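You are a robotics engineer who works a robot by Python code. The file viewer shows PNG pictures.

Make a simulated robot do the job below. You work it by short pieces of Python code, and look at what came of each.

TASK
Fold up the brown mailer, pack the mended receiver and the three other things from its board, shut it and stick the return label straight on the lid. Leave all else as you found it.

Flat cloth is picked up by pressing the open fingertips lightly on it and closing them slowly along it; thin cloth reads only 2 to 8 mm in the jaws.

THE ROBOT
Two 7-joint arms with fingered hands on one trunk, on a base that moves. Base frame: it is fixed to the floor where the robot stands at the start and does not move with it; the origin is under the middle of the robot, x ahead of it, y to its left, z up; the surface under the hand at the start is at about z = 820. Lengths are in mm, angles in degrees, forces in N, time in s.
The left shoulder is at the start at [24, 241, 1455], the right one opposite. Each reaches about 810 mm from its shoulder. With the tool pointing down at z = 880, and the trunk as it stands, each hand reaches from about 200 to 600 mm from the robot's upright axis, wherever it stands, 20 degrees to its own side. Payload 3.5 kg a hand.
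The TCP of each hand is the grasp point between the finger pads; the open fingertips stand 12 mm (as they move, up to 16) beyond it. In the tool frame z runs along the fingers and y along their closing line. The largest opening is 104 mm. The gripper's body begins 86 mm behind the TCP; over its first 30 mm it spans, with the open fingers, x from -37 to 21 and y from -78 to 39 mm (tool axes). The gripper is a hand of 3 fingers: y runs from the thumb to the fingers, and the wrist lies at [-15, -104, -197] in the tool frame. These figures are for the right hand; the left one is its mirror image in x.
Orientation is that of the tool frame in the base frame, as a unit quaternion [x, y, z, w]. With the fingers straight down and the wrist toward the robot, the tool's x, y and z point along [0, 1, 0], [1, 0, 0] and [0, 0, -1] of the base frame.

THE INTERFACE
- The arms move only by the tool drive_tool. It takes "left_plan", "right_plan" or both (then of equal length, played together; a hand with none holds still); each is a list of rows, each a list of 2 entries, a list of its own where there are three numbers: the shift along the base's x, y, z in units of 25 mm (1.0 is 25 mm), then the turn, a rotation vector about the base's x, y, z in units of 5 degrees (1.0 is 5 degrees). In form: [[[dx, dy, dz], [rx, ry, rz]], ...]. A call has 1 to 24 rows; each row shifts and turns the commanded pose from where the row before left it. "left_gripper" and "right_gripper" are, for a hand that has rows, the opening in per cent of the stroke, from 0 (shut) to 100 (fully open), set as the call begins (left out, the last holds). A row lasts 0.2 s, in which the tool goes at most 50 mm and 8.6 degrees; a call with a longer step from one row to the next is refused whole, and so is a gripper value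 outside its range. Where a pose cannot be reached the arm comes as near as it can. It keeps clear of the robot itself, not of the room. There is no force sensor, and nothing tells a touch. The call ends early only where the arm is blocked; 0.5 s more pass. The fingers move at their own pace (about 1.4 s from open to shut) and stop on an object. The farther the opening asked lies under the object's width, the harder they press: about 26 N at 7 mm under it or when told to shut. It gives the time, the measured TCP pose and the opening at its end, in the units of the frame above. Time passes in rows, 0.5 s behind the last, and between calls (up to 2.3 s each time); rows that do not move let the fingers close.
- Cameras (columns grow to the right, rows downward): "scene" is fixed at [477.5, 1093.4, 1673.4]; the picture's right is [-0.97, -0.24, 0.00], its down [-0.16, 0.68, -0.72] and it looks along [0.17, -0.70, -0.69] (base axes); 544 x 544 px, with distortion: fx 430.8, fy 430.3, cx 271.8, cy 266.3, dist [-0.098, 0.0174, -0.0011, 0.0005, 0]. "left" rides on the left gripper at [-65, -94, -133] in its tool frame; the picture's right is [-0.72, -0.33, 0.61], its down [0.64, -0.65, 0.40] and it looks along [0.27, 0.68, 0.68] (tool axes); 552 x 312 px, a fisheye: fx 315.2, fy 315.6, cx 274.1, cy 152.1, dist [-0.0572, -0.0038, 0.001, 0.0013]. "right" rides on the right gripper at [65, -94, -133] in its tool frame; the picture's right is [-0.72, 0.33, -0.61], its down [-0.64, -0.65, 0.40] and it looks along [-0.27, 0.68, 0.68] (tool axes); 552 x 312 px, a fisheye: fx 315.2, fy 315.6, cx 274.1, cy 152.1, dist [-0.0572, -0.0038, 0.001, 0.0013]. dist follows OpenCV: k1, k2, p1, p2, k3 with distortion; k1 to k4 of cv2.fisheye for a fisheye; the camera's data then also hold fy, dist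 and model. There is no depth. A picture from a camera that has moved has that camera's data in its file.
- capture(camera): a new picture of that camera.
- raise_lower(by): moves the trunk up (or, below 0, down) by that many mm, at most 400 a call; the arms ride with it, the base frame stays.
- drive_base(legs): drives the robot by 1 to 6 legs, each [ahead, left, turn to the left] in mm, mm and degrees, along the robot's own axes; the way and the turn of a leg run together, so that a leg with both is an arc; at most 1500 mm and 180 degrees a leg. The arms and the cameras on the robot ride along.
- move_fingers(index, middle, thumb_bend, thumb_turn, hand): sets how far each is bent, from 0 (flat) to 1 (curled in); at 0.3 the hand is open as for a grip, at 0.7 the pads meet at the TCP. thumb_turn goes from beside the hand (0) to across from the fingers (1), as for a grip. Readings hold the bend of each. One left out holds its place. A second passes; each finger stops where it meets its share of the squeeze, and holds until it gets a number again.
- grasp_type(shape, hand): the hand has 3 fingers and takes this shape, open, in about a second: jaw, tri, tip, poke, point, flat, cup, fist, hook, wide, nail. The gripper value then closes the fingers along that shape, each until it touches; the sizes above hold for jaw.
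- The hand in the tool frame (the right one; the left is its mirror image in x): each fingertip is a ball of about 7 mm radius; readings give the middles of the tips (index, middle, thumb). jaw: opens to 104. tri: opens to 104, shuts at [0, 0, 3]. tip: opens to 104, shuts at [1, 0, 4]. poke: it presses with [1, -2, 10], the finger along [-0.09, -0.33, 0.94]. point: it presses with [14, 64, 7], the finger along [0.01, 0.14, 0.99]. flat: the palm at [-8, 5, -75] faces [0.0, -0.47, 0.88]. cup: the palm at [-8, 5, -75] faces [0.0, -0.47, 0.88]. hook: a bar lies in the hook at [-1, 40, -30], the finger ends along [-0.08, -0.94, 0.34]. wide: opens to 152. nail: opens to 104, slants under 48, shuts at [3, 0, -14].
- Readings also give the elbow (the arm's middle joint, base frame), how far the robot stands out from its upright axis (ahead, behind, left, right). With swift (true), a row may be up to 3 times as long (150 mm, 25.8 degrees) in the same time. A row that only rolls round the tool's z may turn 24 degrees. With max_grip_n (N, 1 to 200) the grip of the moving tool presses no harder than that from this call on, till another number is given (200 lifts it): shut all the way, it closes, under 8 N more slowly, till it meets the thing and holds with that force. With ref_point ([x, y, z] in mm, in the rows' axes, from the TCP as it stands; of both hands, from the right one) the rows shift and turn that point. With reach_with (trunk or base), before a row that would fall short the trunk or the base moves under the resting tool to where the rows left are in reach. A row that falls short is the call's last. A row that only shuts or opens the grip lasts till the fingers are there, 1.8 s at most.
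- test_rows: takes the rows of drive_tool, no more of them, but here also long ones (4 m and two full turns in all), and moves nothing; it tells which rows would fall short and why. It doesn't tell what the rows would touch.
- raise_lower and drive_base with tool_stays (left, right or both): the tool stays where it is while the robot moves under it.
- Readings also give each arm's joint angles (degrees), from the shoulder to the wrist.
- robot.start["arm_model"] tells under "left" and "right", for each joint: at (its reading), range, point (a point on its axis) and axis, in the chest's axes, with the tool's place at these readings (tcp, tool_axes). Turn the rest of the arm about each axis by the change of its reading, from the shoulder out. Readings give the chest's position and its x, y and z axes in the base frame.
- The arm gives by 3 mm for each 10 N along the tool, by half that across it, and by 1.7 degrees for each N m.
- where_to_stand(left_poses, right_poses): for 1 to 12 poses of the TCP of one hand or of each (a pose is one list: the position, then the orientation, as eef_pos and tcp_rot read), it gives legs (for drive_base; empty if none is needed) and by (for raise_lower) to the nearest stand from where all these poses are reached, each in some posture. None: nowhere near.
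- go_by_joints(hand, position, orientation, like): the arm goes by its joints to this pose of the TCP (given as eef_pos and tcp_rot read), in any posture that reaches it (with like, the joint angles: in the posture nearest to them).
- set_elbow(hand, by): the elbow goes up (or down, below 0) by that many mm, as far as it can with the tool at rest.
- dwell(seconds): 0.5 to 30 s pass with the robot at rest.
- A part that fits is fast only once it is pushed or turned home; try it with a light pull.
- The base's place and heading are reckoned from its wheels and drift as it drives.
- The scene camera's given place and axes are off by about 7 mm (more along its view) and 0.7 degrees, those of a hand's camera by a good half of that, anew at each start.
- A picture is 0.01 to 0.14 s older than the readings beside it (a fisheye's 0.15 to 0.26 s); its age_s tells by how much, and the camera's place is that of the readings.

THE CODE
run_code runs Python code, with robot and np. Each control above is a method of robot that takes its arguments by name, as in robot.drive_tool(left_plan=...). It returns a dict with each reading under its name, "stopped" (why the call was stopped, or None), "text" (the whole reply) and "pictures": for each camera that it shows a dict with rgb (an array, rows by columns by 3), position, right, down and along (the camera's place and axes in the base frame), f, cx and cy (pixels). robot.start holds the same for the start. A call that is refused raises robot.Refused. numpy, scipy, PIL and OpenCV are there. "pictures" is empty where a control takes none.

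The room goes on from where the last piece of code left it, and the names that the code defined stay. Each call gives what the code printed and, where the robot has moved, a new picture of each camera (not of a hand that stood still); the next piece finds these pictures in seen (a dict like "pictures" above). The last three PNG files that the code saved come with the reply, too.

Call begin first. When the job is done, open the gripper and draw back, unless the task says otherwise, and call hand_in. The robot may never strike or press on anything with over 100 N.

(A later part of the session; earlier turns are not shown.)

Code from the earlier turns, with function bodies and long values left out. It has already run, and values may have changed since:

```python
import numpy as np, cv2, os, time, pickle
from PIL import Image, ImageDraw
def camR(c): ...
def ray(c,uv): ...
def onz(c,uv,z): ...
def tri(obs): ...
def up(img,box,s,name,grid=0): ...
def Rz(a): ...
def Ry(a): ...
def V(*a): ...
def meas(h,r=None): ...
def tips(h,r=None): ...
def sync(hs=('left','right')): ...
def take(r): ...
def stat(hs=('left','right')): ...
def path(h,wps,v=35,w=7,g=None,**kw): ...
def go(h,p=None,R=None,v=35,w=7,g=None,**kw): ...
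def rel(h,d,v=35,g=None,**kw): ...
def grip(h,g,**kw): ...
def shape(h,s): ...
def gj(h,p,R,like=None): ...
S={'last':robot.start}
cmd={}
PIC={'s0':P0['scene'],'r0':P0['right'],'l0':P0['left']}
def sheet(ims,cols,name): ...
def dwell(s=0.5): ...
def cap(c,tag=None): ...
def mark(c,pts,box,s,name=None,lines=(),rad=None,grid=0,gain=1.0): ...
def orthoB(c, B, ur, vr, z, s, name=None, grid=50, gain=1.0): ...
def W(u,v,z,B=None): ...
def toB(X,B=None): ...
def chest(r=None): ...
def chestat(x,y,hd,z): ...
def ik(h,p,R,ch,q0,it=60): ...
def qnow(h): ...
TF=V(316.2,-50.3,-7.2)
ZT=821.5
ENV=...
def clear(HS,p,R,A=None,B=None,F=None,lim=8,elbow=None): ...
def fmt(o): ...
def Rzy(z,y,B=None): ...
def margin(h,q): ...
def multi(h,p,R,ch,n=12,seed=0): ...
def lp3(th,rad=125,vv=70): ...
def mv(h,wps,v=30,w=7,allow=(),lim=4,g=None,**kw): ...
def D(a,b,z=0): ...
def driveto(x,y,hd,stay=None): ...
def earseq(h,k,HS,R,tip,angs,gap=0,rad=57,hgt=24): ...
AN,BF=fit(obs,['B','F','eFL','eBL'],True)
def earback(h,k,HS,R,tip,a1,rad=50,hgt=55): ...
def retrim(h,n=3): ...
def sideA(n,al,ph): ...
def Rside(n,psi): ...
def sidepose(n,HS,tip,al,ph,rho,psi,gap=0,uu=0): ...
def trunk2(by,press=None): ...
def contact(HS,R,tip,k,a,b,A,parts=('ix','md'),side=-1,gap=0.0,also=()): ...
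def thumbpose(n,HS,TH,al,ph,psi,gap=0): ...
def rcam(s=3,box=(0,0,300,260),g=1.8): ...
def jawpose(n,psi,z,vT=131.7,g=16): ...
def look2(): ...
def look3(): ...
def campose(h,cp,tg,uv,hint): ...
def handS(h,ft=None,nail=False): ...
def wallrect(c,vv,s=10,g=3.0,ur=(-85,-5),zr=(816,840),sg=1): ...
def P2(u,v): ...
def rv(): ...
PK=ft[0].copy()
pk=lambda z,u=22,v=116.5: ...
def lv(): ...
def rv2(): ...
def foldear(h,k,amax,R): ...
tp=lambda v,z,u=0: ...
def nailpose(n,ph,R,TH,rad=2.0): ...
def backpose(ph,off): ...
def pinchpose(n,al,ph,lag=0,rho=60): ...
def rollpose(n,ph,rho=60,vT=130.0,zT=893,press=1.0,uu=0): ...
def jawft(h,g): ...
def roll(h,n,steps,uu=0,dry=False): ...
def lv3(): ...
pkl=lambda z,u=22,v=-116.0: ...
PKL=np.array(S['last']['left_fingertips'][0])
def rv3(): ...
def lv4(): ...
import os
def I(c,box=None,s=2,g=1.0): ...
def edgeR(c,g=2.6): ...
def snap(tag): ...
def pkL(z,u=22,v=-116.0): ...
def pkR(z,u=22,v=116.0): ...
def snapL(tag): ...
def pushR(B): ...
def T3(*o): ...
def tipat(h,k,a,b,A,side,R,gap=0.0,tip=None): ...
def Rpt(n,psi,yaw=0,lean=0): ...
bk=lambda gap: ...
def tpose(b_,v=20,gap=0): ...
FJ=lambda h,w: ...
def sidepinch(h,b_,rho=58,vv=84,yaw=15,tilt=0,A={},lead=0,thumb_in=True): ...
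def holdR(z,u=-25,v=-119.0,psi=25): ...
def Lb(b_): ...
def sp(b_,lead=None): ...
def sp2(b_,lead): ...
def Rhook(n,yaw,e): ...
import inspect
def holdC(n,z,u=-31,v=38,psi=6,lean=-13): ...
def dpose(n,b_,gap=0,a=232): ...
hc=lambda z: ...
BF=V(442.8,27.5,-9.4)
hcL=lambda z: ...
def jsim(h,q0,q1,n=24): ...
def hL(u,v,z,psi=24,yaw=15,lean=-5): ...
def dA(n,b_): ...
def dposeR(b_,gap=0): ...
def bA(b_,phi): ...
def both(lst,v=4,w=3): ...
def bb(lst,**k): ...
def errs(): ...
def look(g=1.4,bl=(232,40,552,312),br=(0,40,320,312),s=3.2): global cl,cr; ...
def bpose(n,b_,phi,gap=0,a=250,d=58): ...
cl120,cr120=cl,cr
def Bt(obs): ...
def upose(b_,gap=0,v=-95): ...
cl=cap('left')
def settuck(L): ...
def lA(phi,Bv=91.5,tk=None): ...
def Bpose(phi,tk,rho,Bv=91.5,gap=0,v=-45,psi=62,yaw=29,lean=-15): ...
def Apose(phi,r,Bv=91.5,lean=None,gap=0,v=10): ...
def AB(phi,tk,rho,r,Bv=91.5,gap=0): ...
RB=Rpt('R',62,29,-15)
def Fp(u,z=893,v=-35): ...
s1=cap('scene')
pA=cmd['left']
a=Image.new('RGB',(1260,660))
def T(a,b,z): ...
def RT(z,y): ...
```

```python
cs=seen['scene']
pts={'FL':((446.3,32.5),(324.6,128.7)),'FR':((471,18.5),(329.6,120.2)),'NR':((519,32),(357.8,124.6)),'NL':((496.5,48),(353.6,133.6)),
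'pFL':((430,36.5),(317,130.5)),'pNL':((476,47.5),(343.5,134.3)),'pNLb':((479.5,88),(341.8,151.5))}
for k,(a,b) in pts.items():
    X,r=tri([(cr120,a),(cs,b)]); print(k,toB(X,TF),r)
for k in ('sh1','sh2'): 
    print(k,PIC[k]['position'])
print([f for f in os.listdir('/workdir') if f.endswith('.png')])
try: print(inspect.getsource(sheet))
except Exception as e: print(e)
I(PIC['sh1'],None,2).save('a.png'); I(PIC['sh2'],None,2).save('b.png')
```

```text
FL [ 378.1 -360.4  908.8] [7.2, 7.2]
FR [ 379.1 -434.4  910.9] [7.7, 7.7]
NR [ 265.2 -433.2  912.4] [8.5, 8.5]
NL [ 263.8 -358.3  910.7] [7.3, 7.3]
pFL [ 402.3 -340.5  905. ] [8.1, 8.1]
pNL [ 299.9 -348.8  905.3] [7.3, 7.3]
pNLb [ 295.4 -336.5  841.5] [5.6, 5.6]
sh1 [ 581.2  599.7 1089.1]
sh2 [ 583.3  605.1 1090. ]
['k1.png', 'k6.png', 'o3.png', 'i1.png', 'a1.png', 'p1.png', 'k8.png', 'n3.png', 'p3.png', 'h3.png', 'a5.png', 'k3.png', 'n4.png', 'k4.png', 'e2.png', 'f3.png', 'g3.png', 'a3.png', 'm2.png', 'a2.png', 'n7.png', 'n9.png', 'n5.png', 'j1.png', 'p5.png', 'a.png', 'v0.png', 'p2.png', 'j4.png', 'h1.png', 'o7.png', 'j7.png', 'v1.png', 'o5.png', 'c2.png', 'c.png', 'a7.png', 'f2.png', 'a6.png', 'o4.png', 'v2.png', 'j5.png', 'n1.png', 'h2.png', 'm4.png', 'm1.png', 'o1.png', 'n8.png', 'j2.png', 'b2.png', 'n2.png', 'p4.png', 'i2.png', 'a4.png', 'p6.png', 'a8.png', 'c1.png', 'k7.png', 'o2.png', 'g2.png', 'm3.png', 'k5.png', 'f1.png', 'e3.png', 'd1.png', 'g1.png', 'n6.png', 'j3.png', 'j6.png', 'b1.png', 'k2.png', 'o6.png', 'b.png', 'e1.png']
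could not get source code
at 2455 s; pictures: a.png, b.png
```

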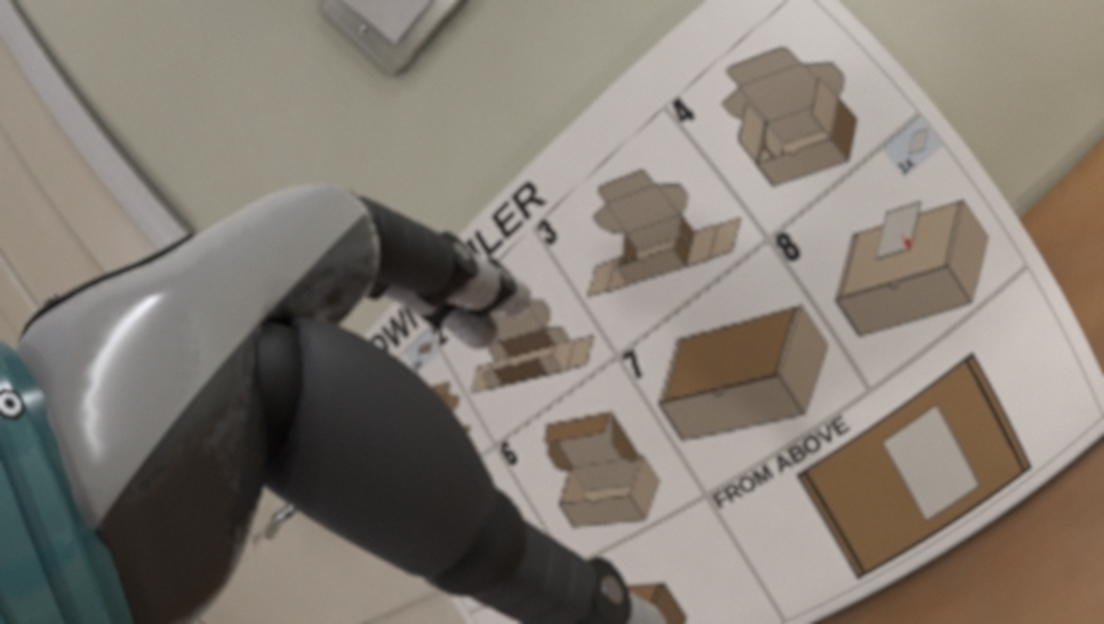

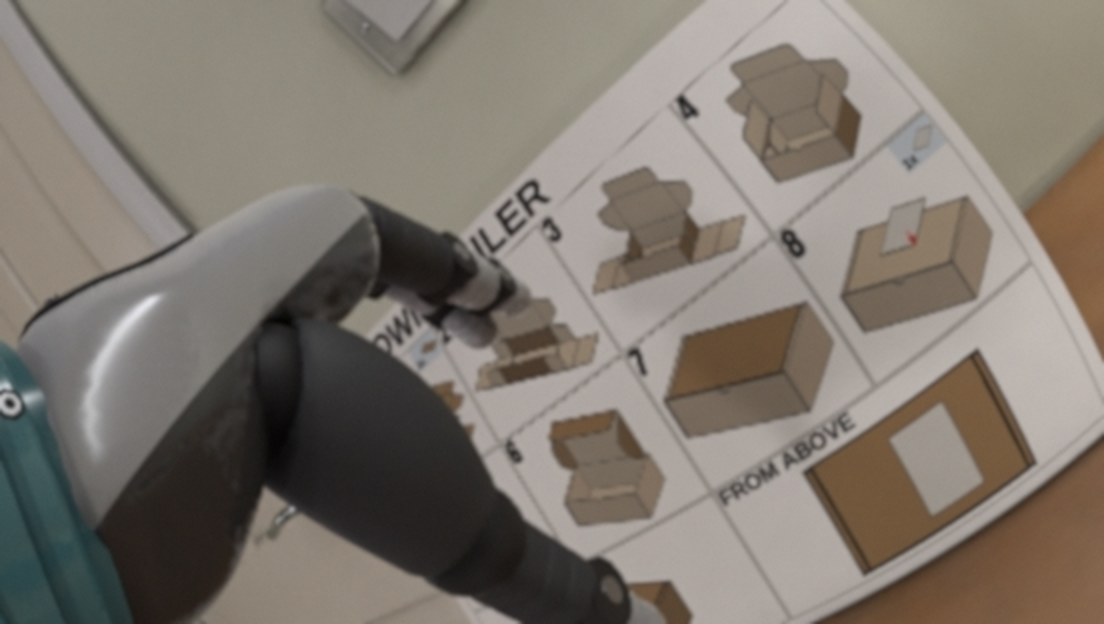

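```python
c=PIC['sh1']
def nrm(c,uv):
    v=ray(c,np.array(uv,float)/2-0.25)@camR(c).T; return (v[:,:2]/v[:,2:]).astype(np.float32)
Hh=cv2.getPerspectiveTransform(nrm(c,[(800,475),(972,354),(1029,466),(859,577)]),np.array([(126,82),(-126,82),(-126,-82),(126,-82)],np.float32))
Lq=cv2.perspectiveTransform(nrm(c,[(883,441),(937,406),(978,485),(926,520)])[None],Hh)[0]; print('label corners (v,u)',Lq,Lq.mean(0))
# right arm options for a palm-up pinch at the label and at the lid
def Rlab(yaw,tilt,B=TF):
    M=Rz(yaw)@Ry(tilt); return Rzy(M@V(1,0,0),M@V(0,0,-1),B)
b=S['last']['robot x, y, heading']; ch=chest()
for yaw in (0,-15,-25):
    p=T(276,-396,910); R=Rlab(yaw,0)
    print('pick',yaw)
    for q,P in multi('right',p,R,ch,n=12): print('  ',np.round(q).astype(int).tolist(),'%.0f'%margin('right',q),toB(P[3],TF))
    p=W(-45,-18,940); R=Rlab(yaw,15,BF)
    print('place',yaw)
    for q,P in multi('right',p,R,ch,n=12): print('  ',np.round(q).astype(int).tolist(),'%.0f'%margin('right',q),toB(P[3],TF))
```

```text
label corners (v,u) [[ 18.2  60.6]
 [-58.4  57.2]
 [-58.  -60.3]
 [ 18.4 -60.2]] [-19.9  -0.7]
pick 0
   [33, 8, 36, 83, 26, -68, 136] 31 [-126.1 -199.2  955.2]
   [83, 67, -110, 82, 21, -12, -105] 37 [-154.2 -407.1 1167.5]
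   [35, 61, -39, 83, 51, -27, -163] 9 [-194.1 -391.8 1076.7]
   [23, 39, -1, 82, 47, -47, 170] 2 [-195.1 -326.9  992.6]
   [101, 62, -137, 82, 162, 11, 126] 2 [-129.6 -398.3 1200.5]
place 0
   [66, 9, -93, 126, 22, -113, -79] 2 [ -18.6 -169.1 1052.4]
   [22, -1, -61, 126, 158, 113, 49] 2 [-180.6 -107.9  923.8]
   [23, -1, -62, 126, -21, -113, -130] 2 [-177.2 -110.   924.8]
pick -15
   [35, -2, 38, 88, 7, -61, 148] 21 [-114.2 -147.9  954.1]
   [72, 64, -94, 88, 17, -34, -97] 53 [-149.3 -399.9 1143.1]
   [32, 53, -33, 88, 23, -42, -135] 37 [-185.7 -371.2 1047.1]
place -15
   [79, 0, -102, 117, 39, -113, -53] 2 [  12.2 -123.5 1112.2]
   [16, -12, -58, 117, -39, -113, -129] 2 [-209.7  -47.3  927.4]
   [16, -12, -58, 117, 141, 113, 51] 2 [-209.9  -47.2  927.4]
pick -25
   [37, -8, 39, 88, -7, -56, 158] 14 [-103.1 -117.8  961.3]
   [69, 60, -89, 88, 16, -46, -92] 56 [-135.2 -388.9 1129.7]
   [34, 49, -34, 88, 13, -53, -124] 48 [-169.8 -355.7 1034.9]
place -25
   [83, -5, -103, 110, 47, -113, -43] 2 [  16.3  -99.  1131.3]
   [14, -19, -55, 110, -47, -113, -125] 2 [-217.3  -15.   937.5]
   [14, -19, -55, 110, 133, 113, 55] 2 [-217.8  -14.6  937.5]
at 2455 s; pictures: none, as the robot has not moved
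```

```python
for ub,vb in ((-520,0),(-560,0),(-560,80),(-600,0),(-600,80),(-640,40)):
    bx=W(ub,vb,0); ch=chestat(bx[0],bx[1],BF[2],1214)
    s=''
    for yaw in (0,-12):
        p=W(-45,-20,940); R=Rlab(yaw,17,BF)
        q,e,P=ik('right',p,R,ch,V(30,30,-50,100,0,-80,-115),200); s+=' | %s %.0f %s'%(np.round(q).astype(int).tolist(),e,toB(P[3]).round(0))
    R=Rpt('L',26,25,0); q,e,P=ik('left',W(40,-20,919)-R@PKL,R,ch,V(44,20,-32,90,88,-74,-51),200)
    print(ub,vb,s,'| L',np.round(q).astype(int).tolist(),'%.0f'%e)
print(S['last']['chest position'],S['last']['chest axes'])
```

```text
-520 0  | [40, 5, -60, 114, 1, -109, -119] 0 [-275. -243.  969.] | [41, -1, -61, 107, -5, -113, -111] 4 [-273. -211.  972.] | L [44, 13, -35, 83, 66, -54, -38] 0
-560 0  | [44, 5, -58, 107, 4, -103, -121] 0 [-298. -242.  983.] | [44, -2, -58, 100, -3, -109, -113] 0 [-299. -207.  985.] | L [50, 9, -34, 70, 71, -54, -46] 0
-560 80  | [41, 19, -53, 117, 11, -102, -123] 0 [-313. -236.  983.] | [42, 12, -53, 112, 3, -108, -116] 0 [-308. -199.  977.] | L [54, -1, -38, 61, 65, -48, -43] 0
-600 0  | [48, 4, -56, 98, 7, -98, -123] 0 [-322. -238.  997.] | [48, -3, -56, 91, 0, -103, -115] 0 [-322. -203. 1001.] | L [58, 4, -32, 52, 76, -54, -57] 0
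-600 80  | [45, 17, -52, 109, 13, -97, -126] 0 [-336. -229.  995.] | [46, 11, -52, 103, 5, -103, -118] 0 [-331. -193.  991.] | L [62, -7, -35, 40, 74, -47, -57] 0
-640 40  | [51, 9, -53, 94, 12, -92, -127] 0 [-352. -225. 1009.] | [51, 2, -52, 88, 5, -98, -118] 0 [-350. -190. 1011.] | L [72, -8, -38, 18, 92, -47, -75] 10
[53.3, 92.8, 1213.4] [[0.9751, -0.1863, -0.1202], [0.1876, 0.9822, 0.0], [0.1181, -0.0226, 0.9927]]
at 2455 s; pictures: none, as the robot has not moved
```

```python
ENV['printer']=(TF,(292,-452,ZT),(410,-335,908))
rel('left',[0,0,15],v=5)
pr=cmd['right']
mv('right',[(pr[0]+D(-10,-60,30),None),(T(90,-190,1040),Rpt('R',62,35,-15))],v=20,w=5); stat('right')
shape('right','jaw'); sync('right'); grip('right',45); dwell(0.5)
print(S['last']['right_fingertips'],S['last']['right_grip_width'])
pV=T(170,-330,1000); RV=Rlab(-20,15)
q1,e,P=ik('right',pV,RV,chest(),V(20,50,-33,110,15,-55,-125),200); print(np.round(q1),e,toB(P[3],TF))
jsim('right',qnow('right'),q1)
```

```text
right ik 0 margin 15 hands (129, 'ix3', 'ix3') | 
right p [ 377.5 -250.8 1039.4] err [-4.2 -0.7 -0.6] a 0.1 w 0.0 poke q [-16, 85, -7, 110, 24, 49, 29] elb [-13, -442, 1176]
[[5.5, 29.3, 4.5], [-10.8, 31.3, 4.4], [-0.4, -31.2, 3.6]] 47.2
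[  31.   65.  -24.  123.   40.  -82. -124.] 0.008004609259996501 [-211.1 -405.1 1095.2]
tcp range [ -18.3 -423.6  994.5] [ 101.2 -285.1 1038.4] elbow b min -433 arm/rwall:22
at 2463 s; pictures: scene, right, left
```

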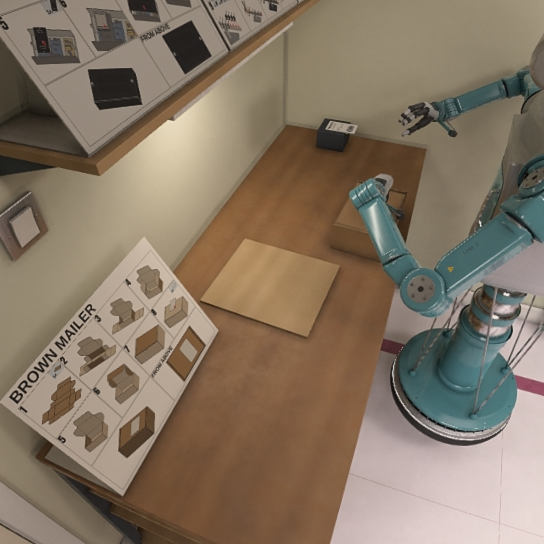

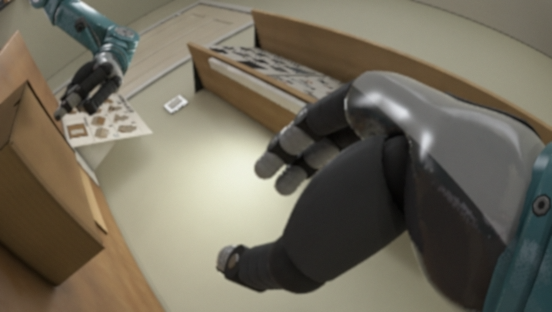

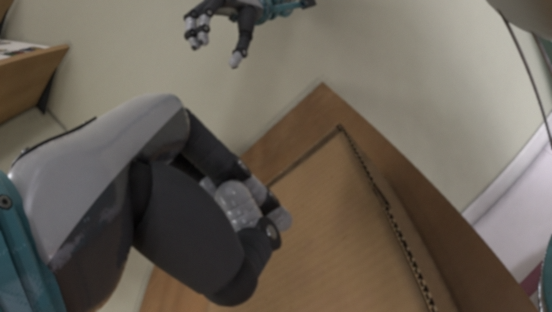

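```python
r=take(robot.set_elbow(hand='right',by=-140)); sync(); stat('right'); print(toB(S['last']['right_elbow'],TF))
for q0 in (V(15,30,-5,120,20,-80,-150),V(20,45,-15,120,30,-82,-140)):
    q1,e,P=ik('right',pV,RV,chest(),q0,200); print(np.round(q1),e,toB(P[3],TF))
    jsim('right',qnow('right'),q1)
```

```text
right p [ 377.  -250.6 1039.7] err [0. 0. 0.] a 0.0 w 47.2 jaw q [-11, 53, 14, 110, -28, 51, 74] elb [-44, -381, 1037]
[-316.2 -373.7 1037.2]
[  22.   42.   -2.  123.   28.  -96. -145.] 0.034314738695576635 [-201.3 -337.8 1001.2]
tcp range [ -18.6 -478.6 1000. ] [ 120.4 -285.  1102.3] elbow b min -375 
[  24.   53.  -11.  123.   34.  -90. -134.] 0.017040485715293423 [-209.1 -375.3 1042.8]
tcp range [ -18.6 -453.4 1000. ] [ 127.6 -285.  1099.6] elbow b min -375
at 2465 s; pictures: scene
```

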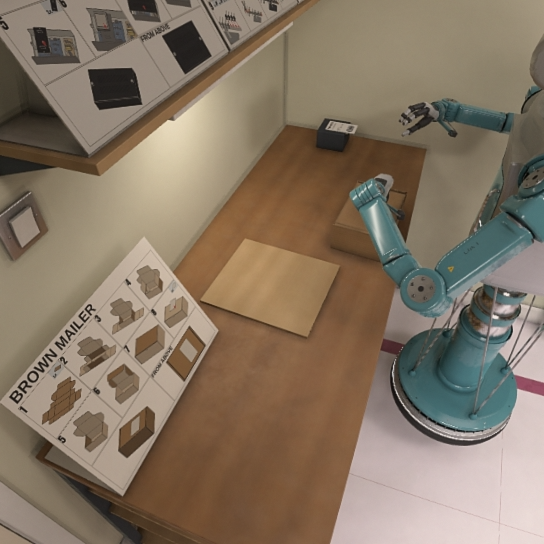

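```python
gj('right',pV,RV,like=[23,46,-5,123,30,-93,-141]); stat('right'); dwell(0.5)
L1=cap('right'); up(L1,None,2.2,'a.png',grid=20)
```

```text
right p [ 442.9 -397.6  999.7] err [0. 0. 0.] a 0.0 w 47.2 jaw q [23, 50, -8, 123, 33, -92, -137] elb [65, -386, 1032]
at 2470 s; pictures: scene, right, a.png
```

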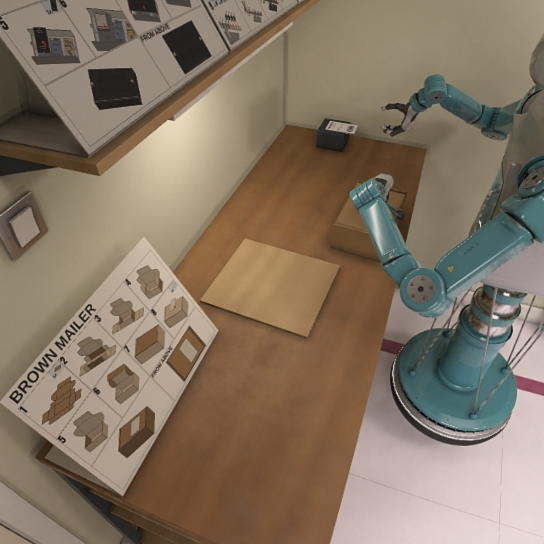

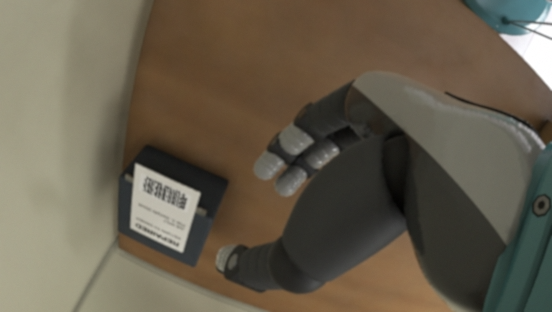

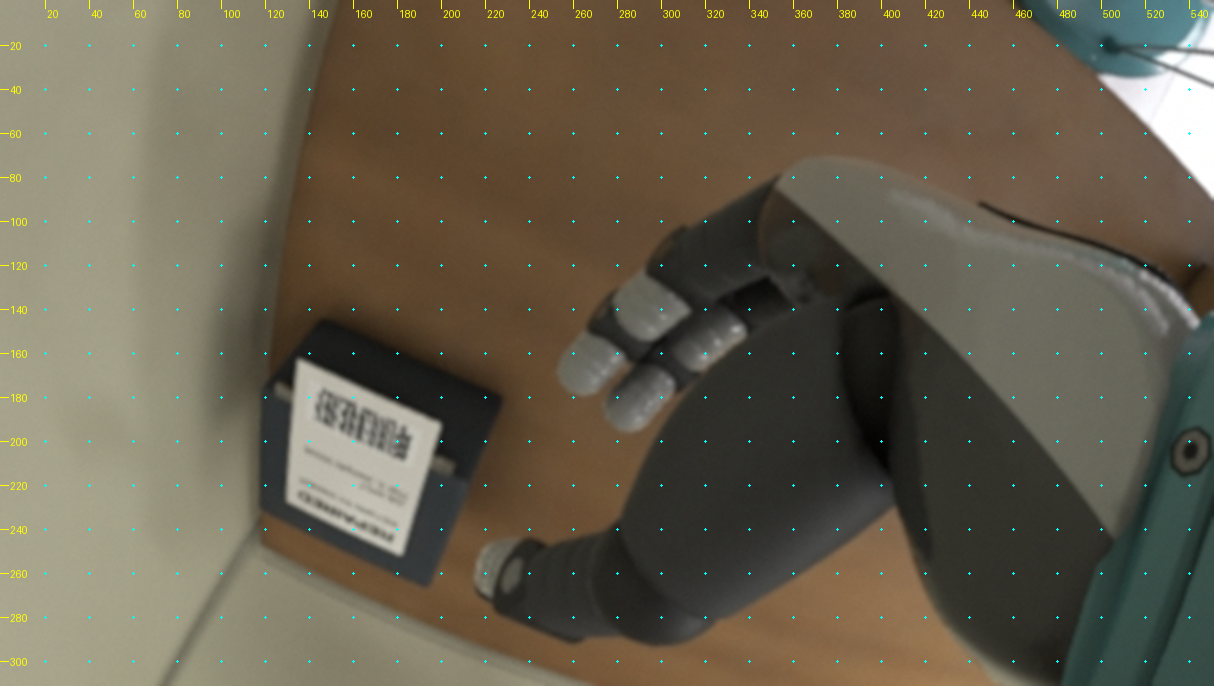

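```python
mv('right',[(T(215,-290,935),Rlab(-25,0))],v=15,w=4); dwell(0.6); L2=cap('right'); stat('right')
mv('right',[(T(220,-385,925),Rlab(-10,0))],v=12,w=4); dwell(0.6); L3=cap('right'); stat('right'); print(toB(S['last']['right_elbow'],TF))
up(L1,(100,130,250,280),6,'a.png',grid=10); up(L2,(20,130,260,312),4.5,'b.png',grid=10); up(L3,(100,150,300,312),5,'c.png',grid=10)
```

```text
right ik 0 margin 21 hands (227, 'wrist', 'md1') | 
right p [ 493.4 -367.3  932.2] err [ 0.2 -2.3 -2.8] a 0.5 w 47.2 jaw q [19, 37, -22, 113, -2, -74, -127] elb [74, -331, 977]
right ik 0 margin 31 hands (244, 'wrist', 'md1') | 
right p [ 485.2 -463.4  926.1] err [-1.  -3.6  1.1] a 0.3 w 47.2 jaw q [12, 58, -16, 102, 27, -42, -141] elb [23, -405, 1051]
[-246.4 -388.6 1051.2]
at 2475 s; pictures: scene, right, a.png, b.png, c.png
```

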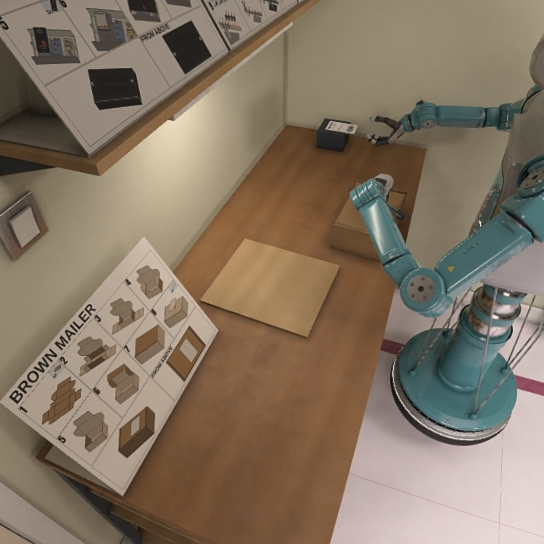

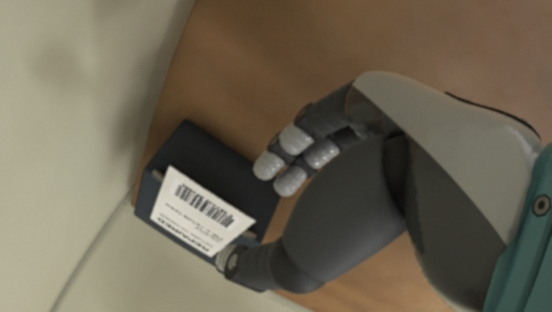

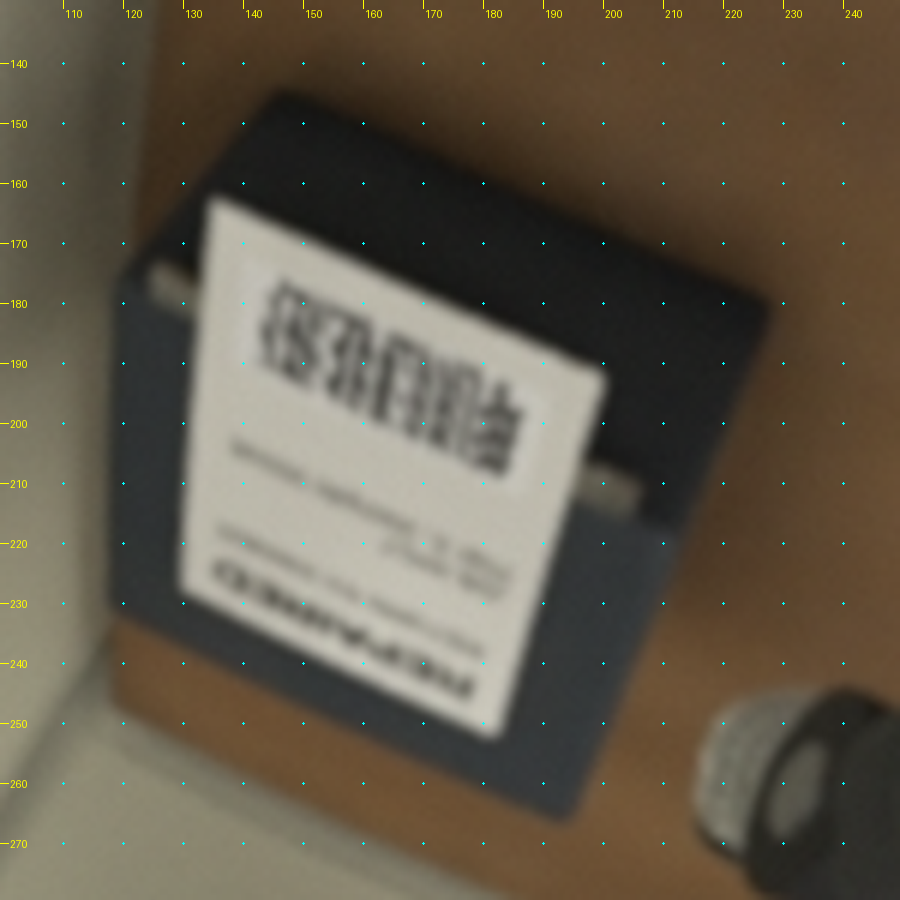

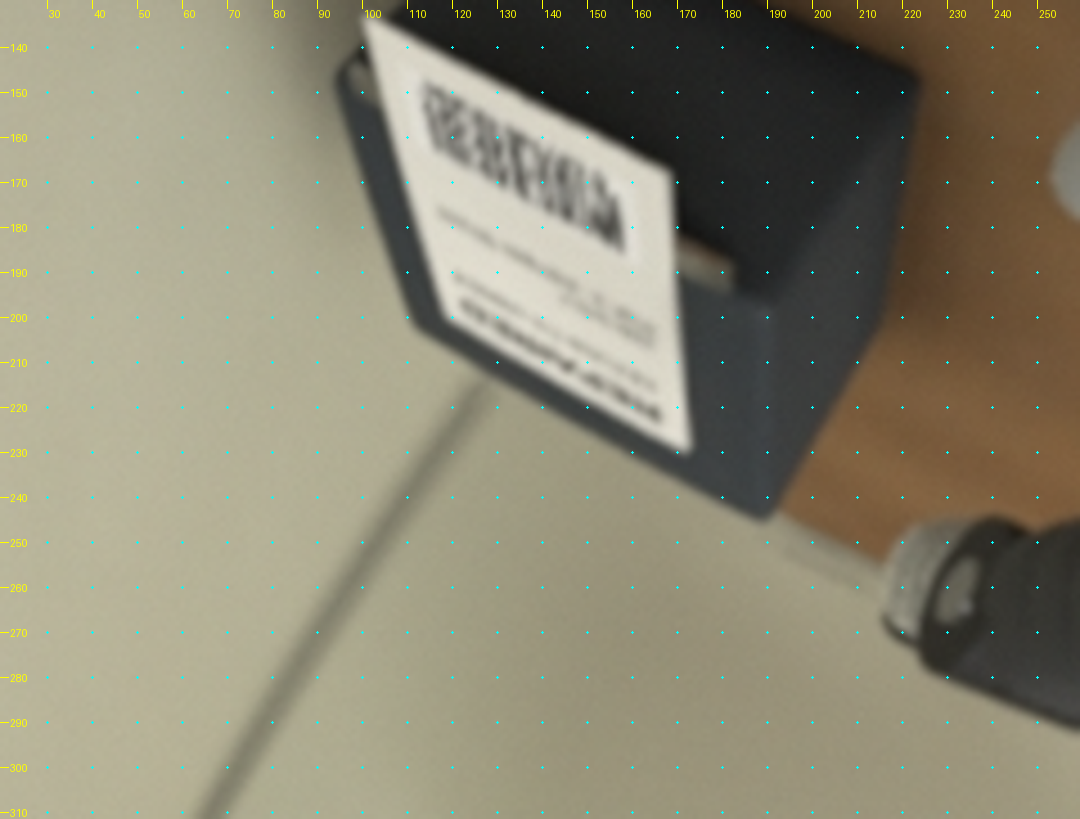

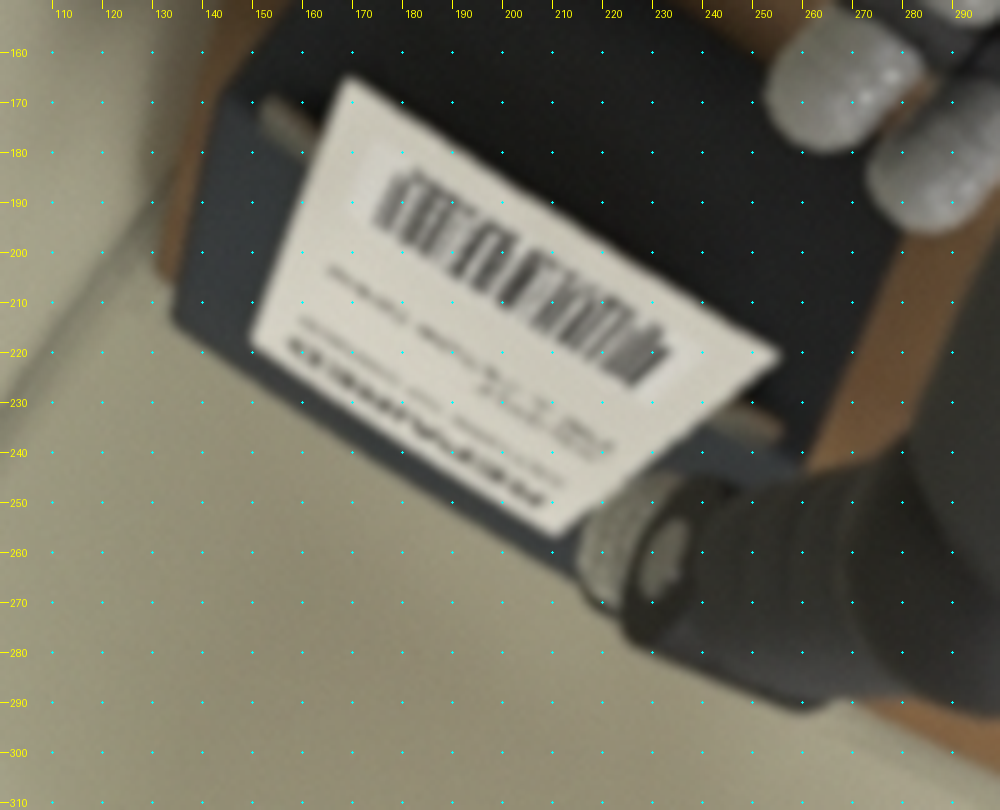

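```python
pts={'NR':((134.3,162),(99.8,132.3),(168.8,164.2)),'NL':((200.8,191.8),(168.6,167.8),(256.3,220.8)),'FL':((182.6,253),(173.2,230.8),(210.6,257.4)),'FR':((129.2,228),(118,200.5),(149.3,218.2)),
 'barL':((206.8,210.5),(183.3,187.5),(256.8,235)),'pNR':((118.8,176),(93.5,146),(143.8,168))}
LC={}
for k,uv in pts.items():
    X,r=tri(list(zip((L1,L2,L3),uv))); LC[k]=X; print(k,toB(X,TF),r)
print(np.linalg.norm(LC['NR']-LC['NL']),np.linalg.norm(LC['FR']-LC['FL']),np.linalg.norm(LC['NR']-LC['FR']),np.linalg.norm(LC['NL']-LC['FL']))
d=(LC['FR']+LC['FL']-LC['NR']-LC['NL'])/2; print('yaw',np.degrees(np.arctan2(d[1],d[0]))-TF[2],d)
zl=np.mean([LC[k][2] for k in ('NR','NL','FL','FR')])
a=Image.new('RGB',(1200,800))
for i,c in enumerate((L1,L3)): a.paste(orthoB(c,TF,(240,400),(-455,-335),zl,5,None,grid=20,gain=1.15),(600*i,0))
a.save('a.png')
print('wall',toB(onz(L1,[(122,165),(140,40)],ZT),TF))
```

```text
NR [ 279.5 -448.6  895.6] [0.2, 0.4, 0.3]
NL [ 276.1 -370.8  896.4] [0.2, 0.7, 0.5]
FL [ 392.6 -367.8  897. ] [0.5, 1.2, 0.8]
FR [ 393.8 -445.2  897.6] [0.5, 0.7, 0.2]
barL [ 301.7 -358.4  892.5] [0.7, 1.4, 0.7]
pNR [ 314.2 -468.1  892.7] [0.5, 0.7, 0.2]
77.92612776637765 77.38784381536466 114.39812253695499 116.56361640644361
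yaw 1.5782017702026785 [114.9 -11.3   1.3]
wall [[ 372.3 -500.8  821.5]
 [ 182.8 -505.9  821.5]]
at 2475 s; pictures: a.png
```

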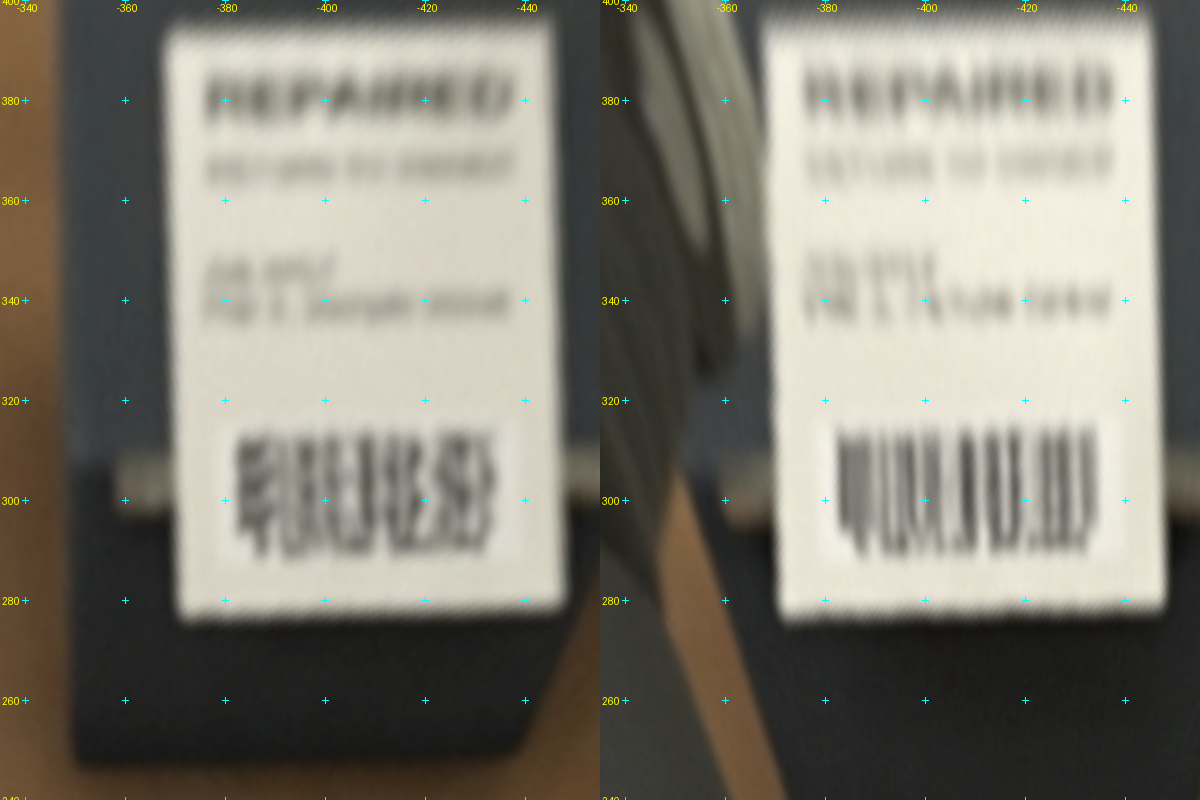

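```python
ENV['printer']=(TF,(310,-470,ZT),(425,-345,894)); ENV['bar']=(TF,(302,-460,888),(312,-357,895.5)); ENV['rwall']=(TF,(-900,-900,0),(900,-503,2000))
RP=Rlab(-8.3,0)
def trimto(h,p,R,n=2,tol=0.8):
    for i in range(n):
        e=meas(h)[0]-p
        if np.abs(e).max()<tol: break
        go(h,cmd[h][0]-e,R,v=4)
    return meas(h)[0]-p
grip('right',28,max_grip_n=12); print(S['last']['right_fingertips'])
mv('right',[(T(250,-402,897),RP)],v=8,w=3); print('err',trimto('right',T(250,-402,896),RP))
off=cmd['right'][0]-T(250,-402,896)
mv('right',[(T(284,-404.5,896)+off,RP)],v=4,lim=2); print('err',trimto('right',T(285.5,-404.5,896),RP)); stat('right'); print(toB(S['last']['right_elbow'],TF))
dwell(0.6); L4=cap('right'); print(toB(tips('right'),TF))
mark(L4,[],(120,110,360,312),4.5,'a.png',[[LC[k] for k in ('NR','NL','FL','FR','NR')]],grid=10,gain=1.2)
up(cap('scene'),(305,100,405,160),10,'b.png')
```

```text
[[6.2, 21.1, 4.4], [-11.5, 21.4, 3.5], [0.0, -21.2, 3.2]]
right ik 0 margin 32 hands (370, 'wrist', 'md1') | 
err [-0.6  0.7  0. ]
right ik 0 margin 25 hands (382, 'wrist', 'md1') | 
err [-1.8  0.7  0.9]
right p [ 547.  -486.7  896.9] err [-1.1 -0.6  0.4] a 0.4 w 26.8 jaw q [31, 51, -29, 80, 34, -34, -154] elb [85, -389, 1041]
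[-186.7 -365.2 1041. ]
[[ 287.2 -410.8  875.8]
 [ 288.9 -393.2  875.5]
 [ 286.6 -404.4  918.8]]
at 2483 s; pictures: scene, right, a.png, b.png
```

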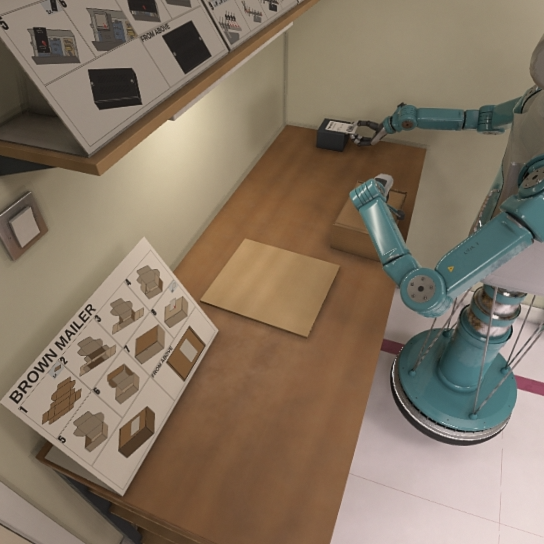

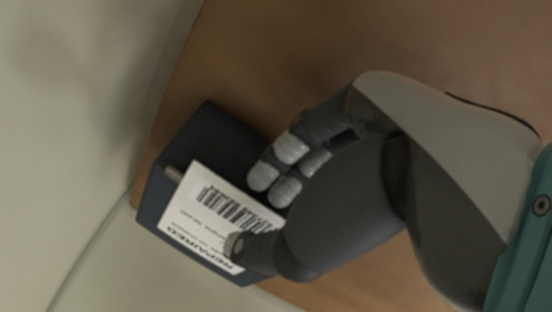

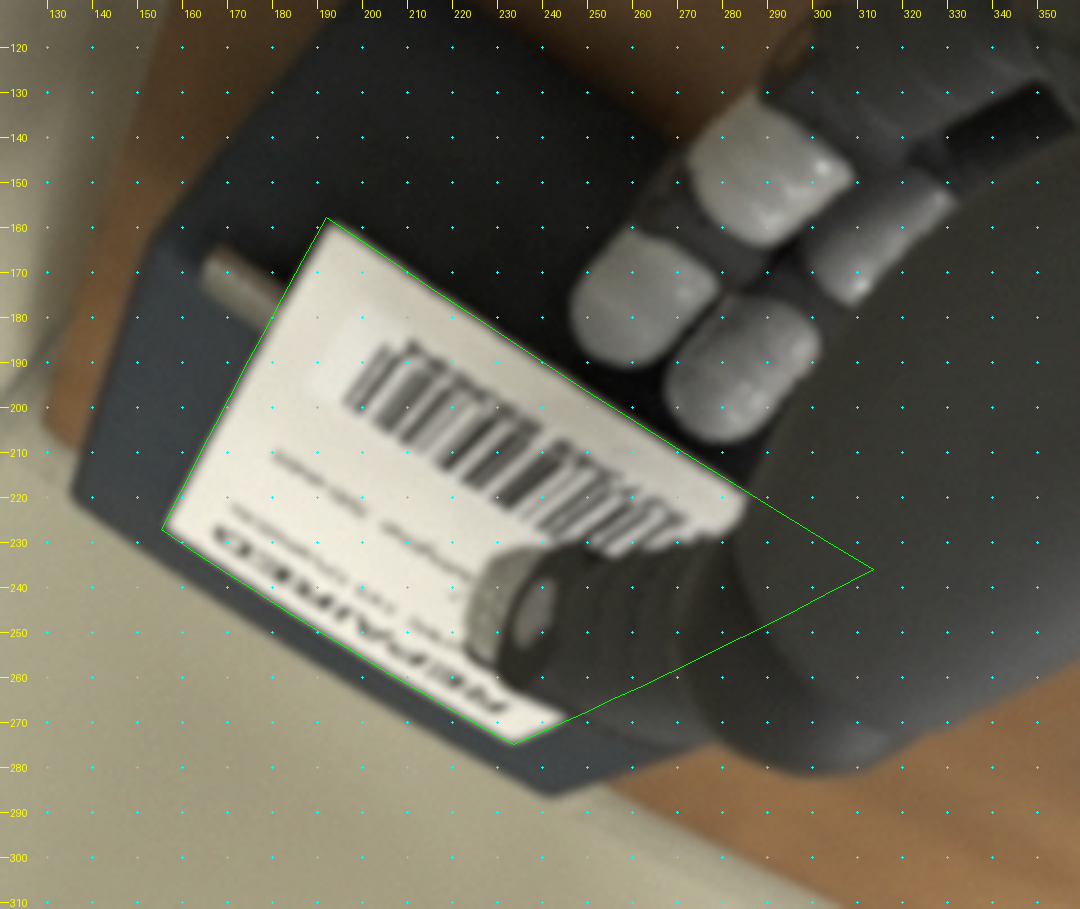

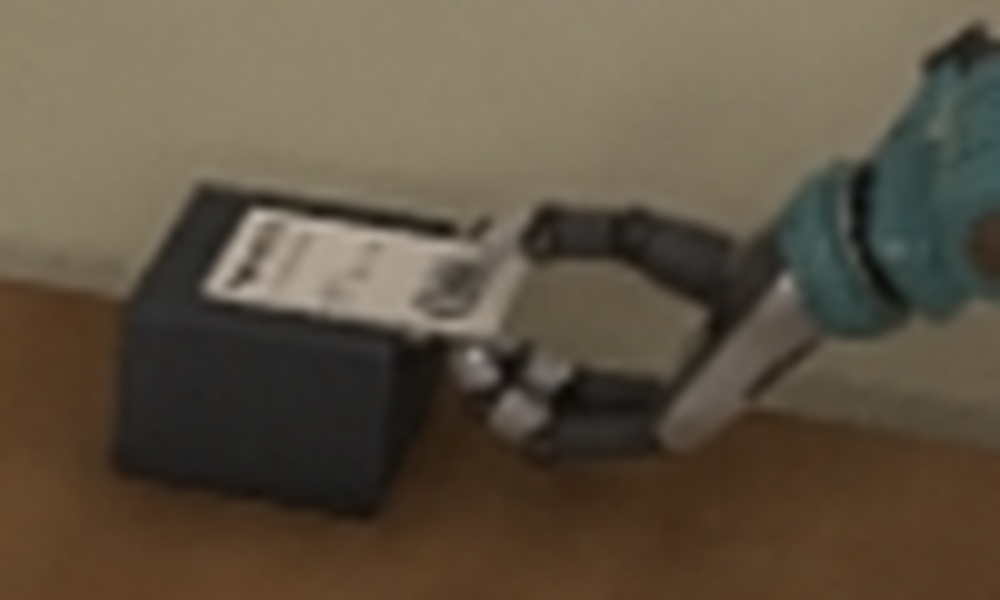

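```python
rel('right',Rz(TF[2])@V(3,0,-0.5),v=3); print(toB(meas('right')[0],TF))
grip('right',12); print(toB(tips('right'),TF),S['last']['right_grip_width'])
grip('right',0,max_grip_n=12); dwell(1); print(toB(tips('right'),TF),S['last']['right_grip_width'],S['last']['right_fingertips']); stat('right')
L5=cap('right')
mark(L5,[],(120,110,360,312),4.5,'a.png',[[LC[k] for k in ('NR','NL','FL','FR','NR')]],grid=10,gain=1.2)
up(cap('scene'),(305,100,405,160),10,'b.png')
```

```text
[ 287.4 -404.8  896.7]
[[ 288.6 -409.8  889.7]
 [ 291.3 -393.5  887. ]
 [ 287.  -405.3  902.1]] 12.9
[[ 289.3 -410.8  890.6]
 [ 290.7 -394.   889.2]
 [ 287.7 -405.7  901. ]] 5.5 [[5.5, 5.5, 3.0], [-11.3, 6.9, 1.9], [0.7, -4.9, 0.7]]
right p [ 550.3 -488.   896.1] err [-0.7 -1.5  0.1] a 0.4 w 5.5 jaw q [31, 51, -29, 80, 35, -34, -154] elb [87, -388, 1040]
at 2487 s; pictures: scene, right, a.png, b.png
```

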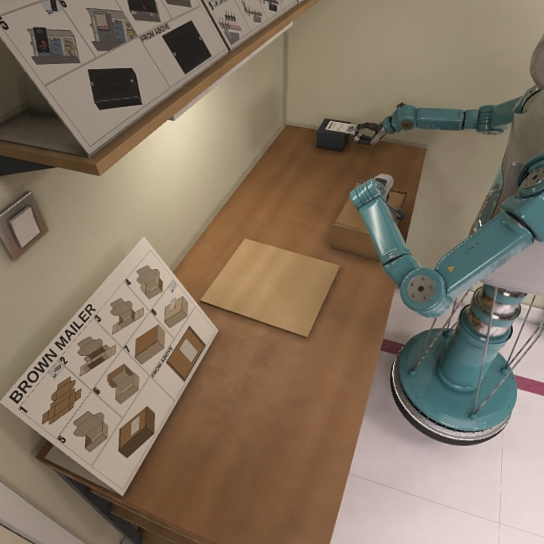

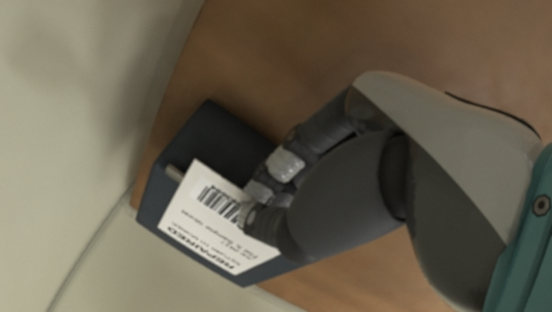

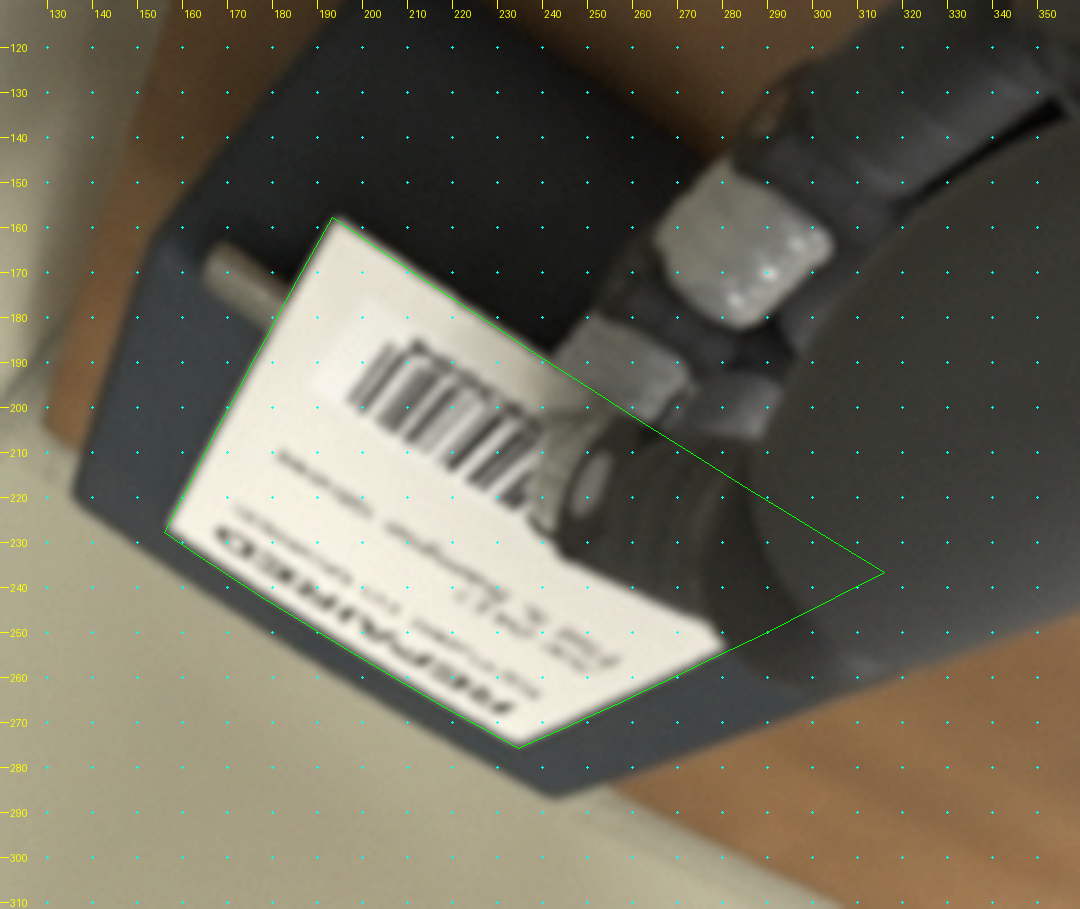

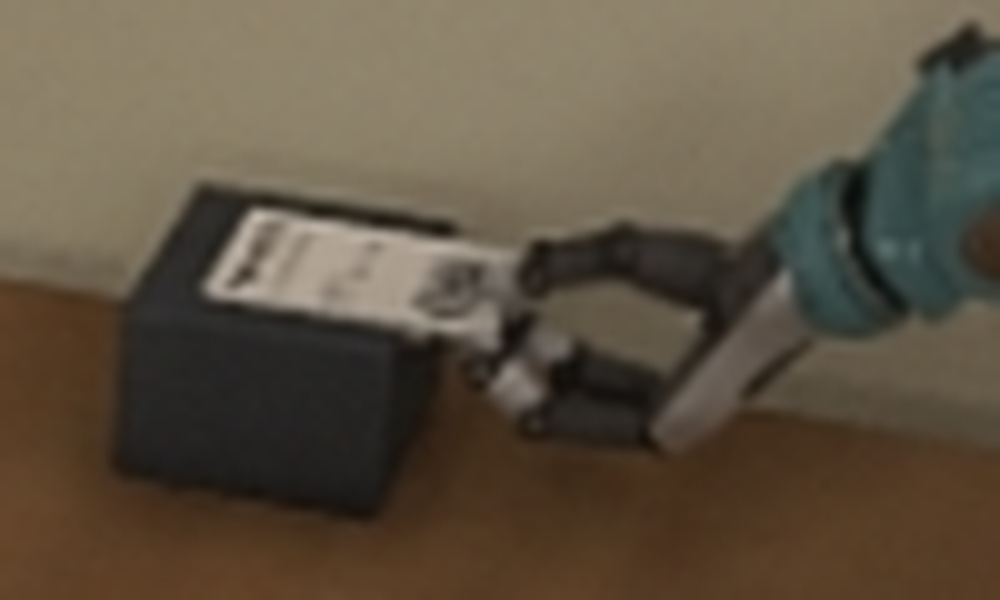

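```python
for i in range(2):
    rel('right',Rz(TF[2])@V(-3.5,0,1.5),v=1.5); print(toB(meas('right')[0],TF),meas('right')[0]-cmd['right'][0],S['last']['right_grip_width'],S['last']['right_fingertips'])
dwell(0.6); L6=cap('right')
mark(L6,[],(120,110,360,312),4.5,'a.png',[[LC[k] for k in ('NR','NL','FL','FR','NR')]],grid=10,gain=1.2)
up(cap('scene'),(305,100,405,160),10,'b.png')
```

```text
[ 284.4 -404.2  899. ] [ 0.1 -0.9  1.5] 5.4 [[5.5, 5.5, 3.0], [-11.3, 6.9, 1.9], [0.7, -4.9, 0.7]]
[ 281.3 -404.2  898.5] [ 0.5 -1.  -0.5] 5.4 [[4.7, 5.0, 2.5], [-11.3, 6.9, 1.9], [0.7, -4.9, 0.7]]
at 2489 s; pictures: scene, right, a.png, b.png
```

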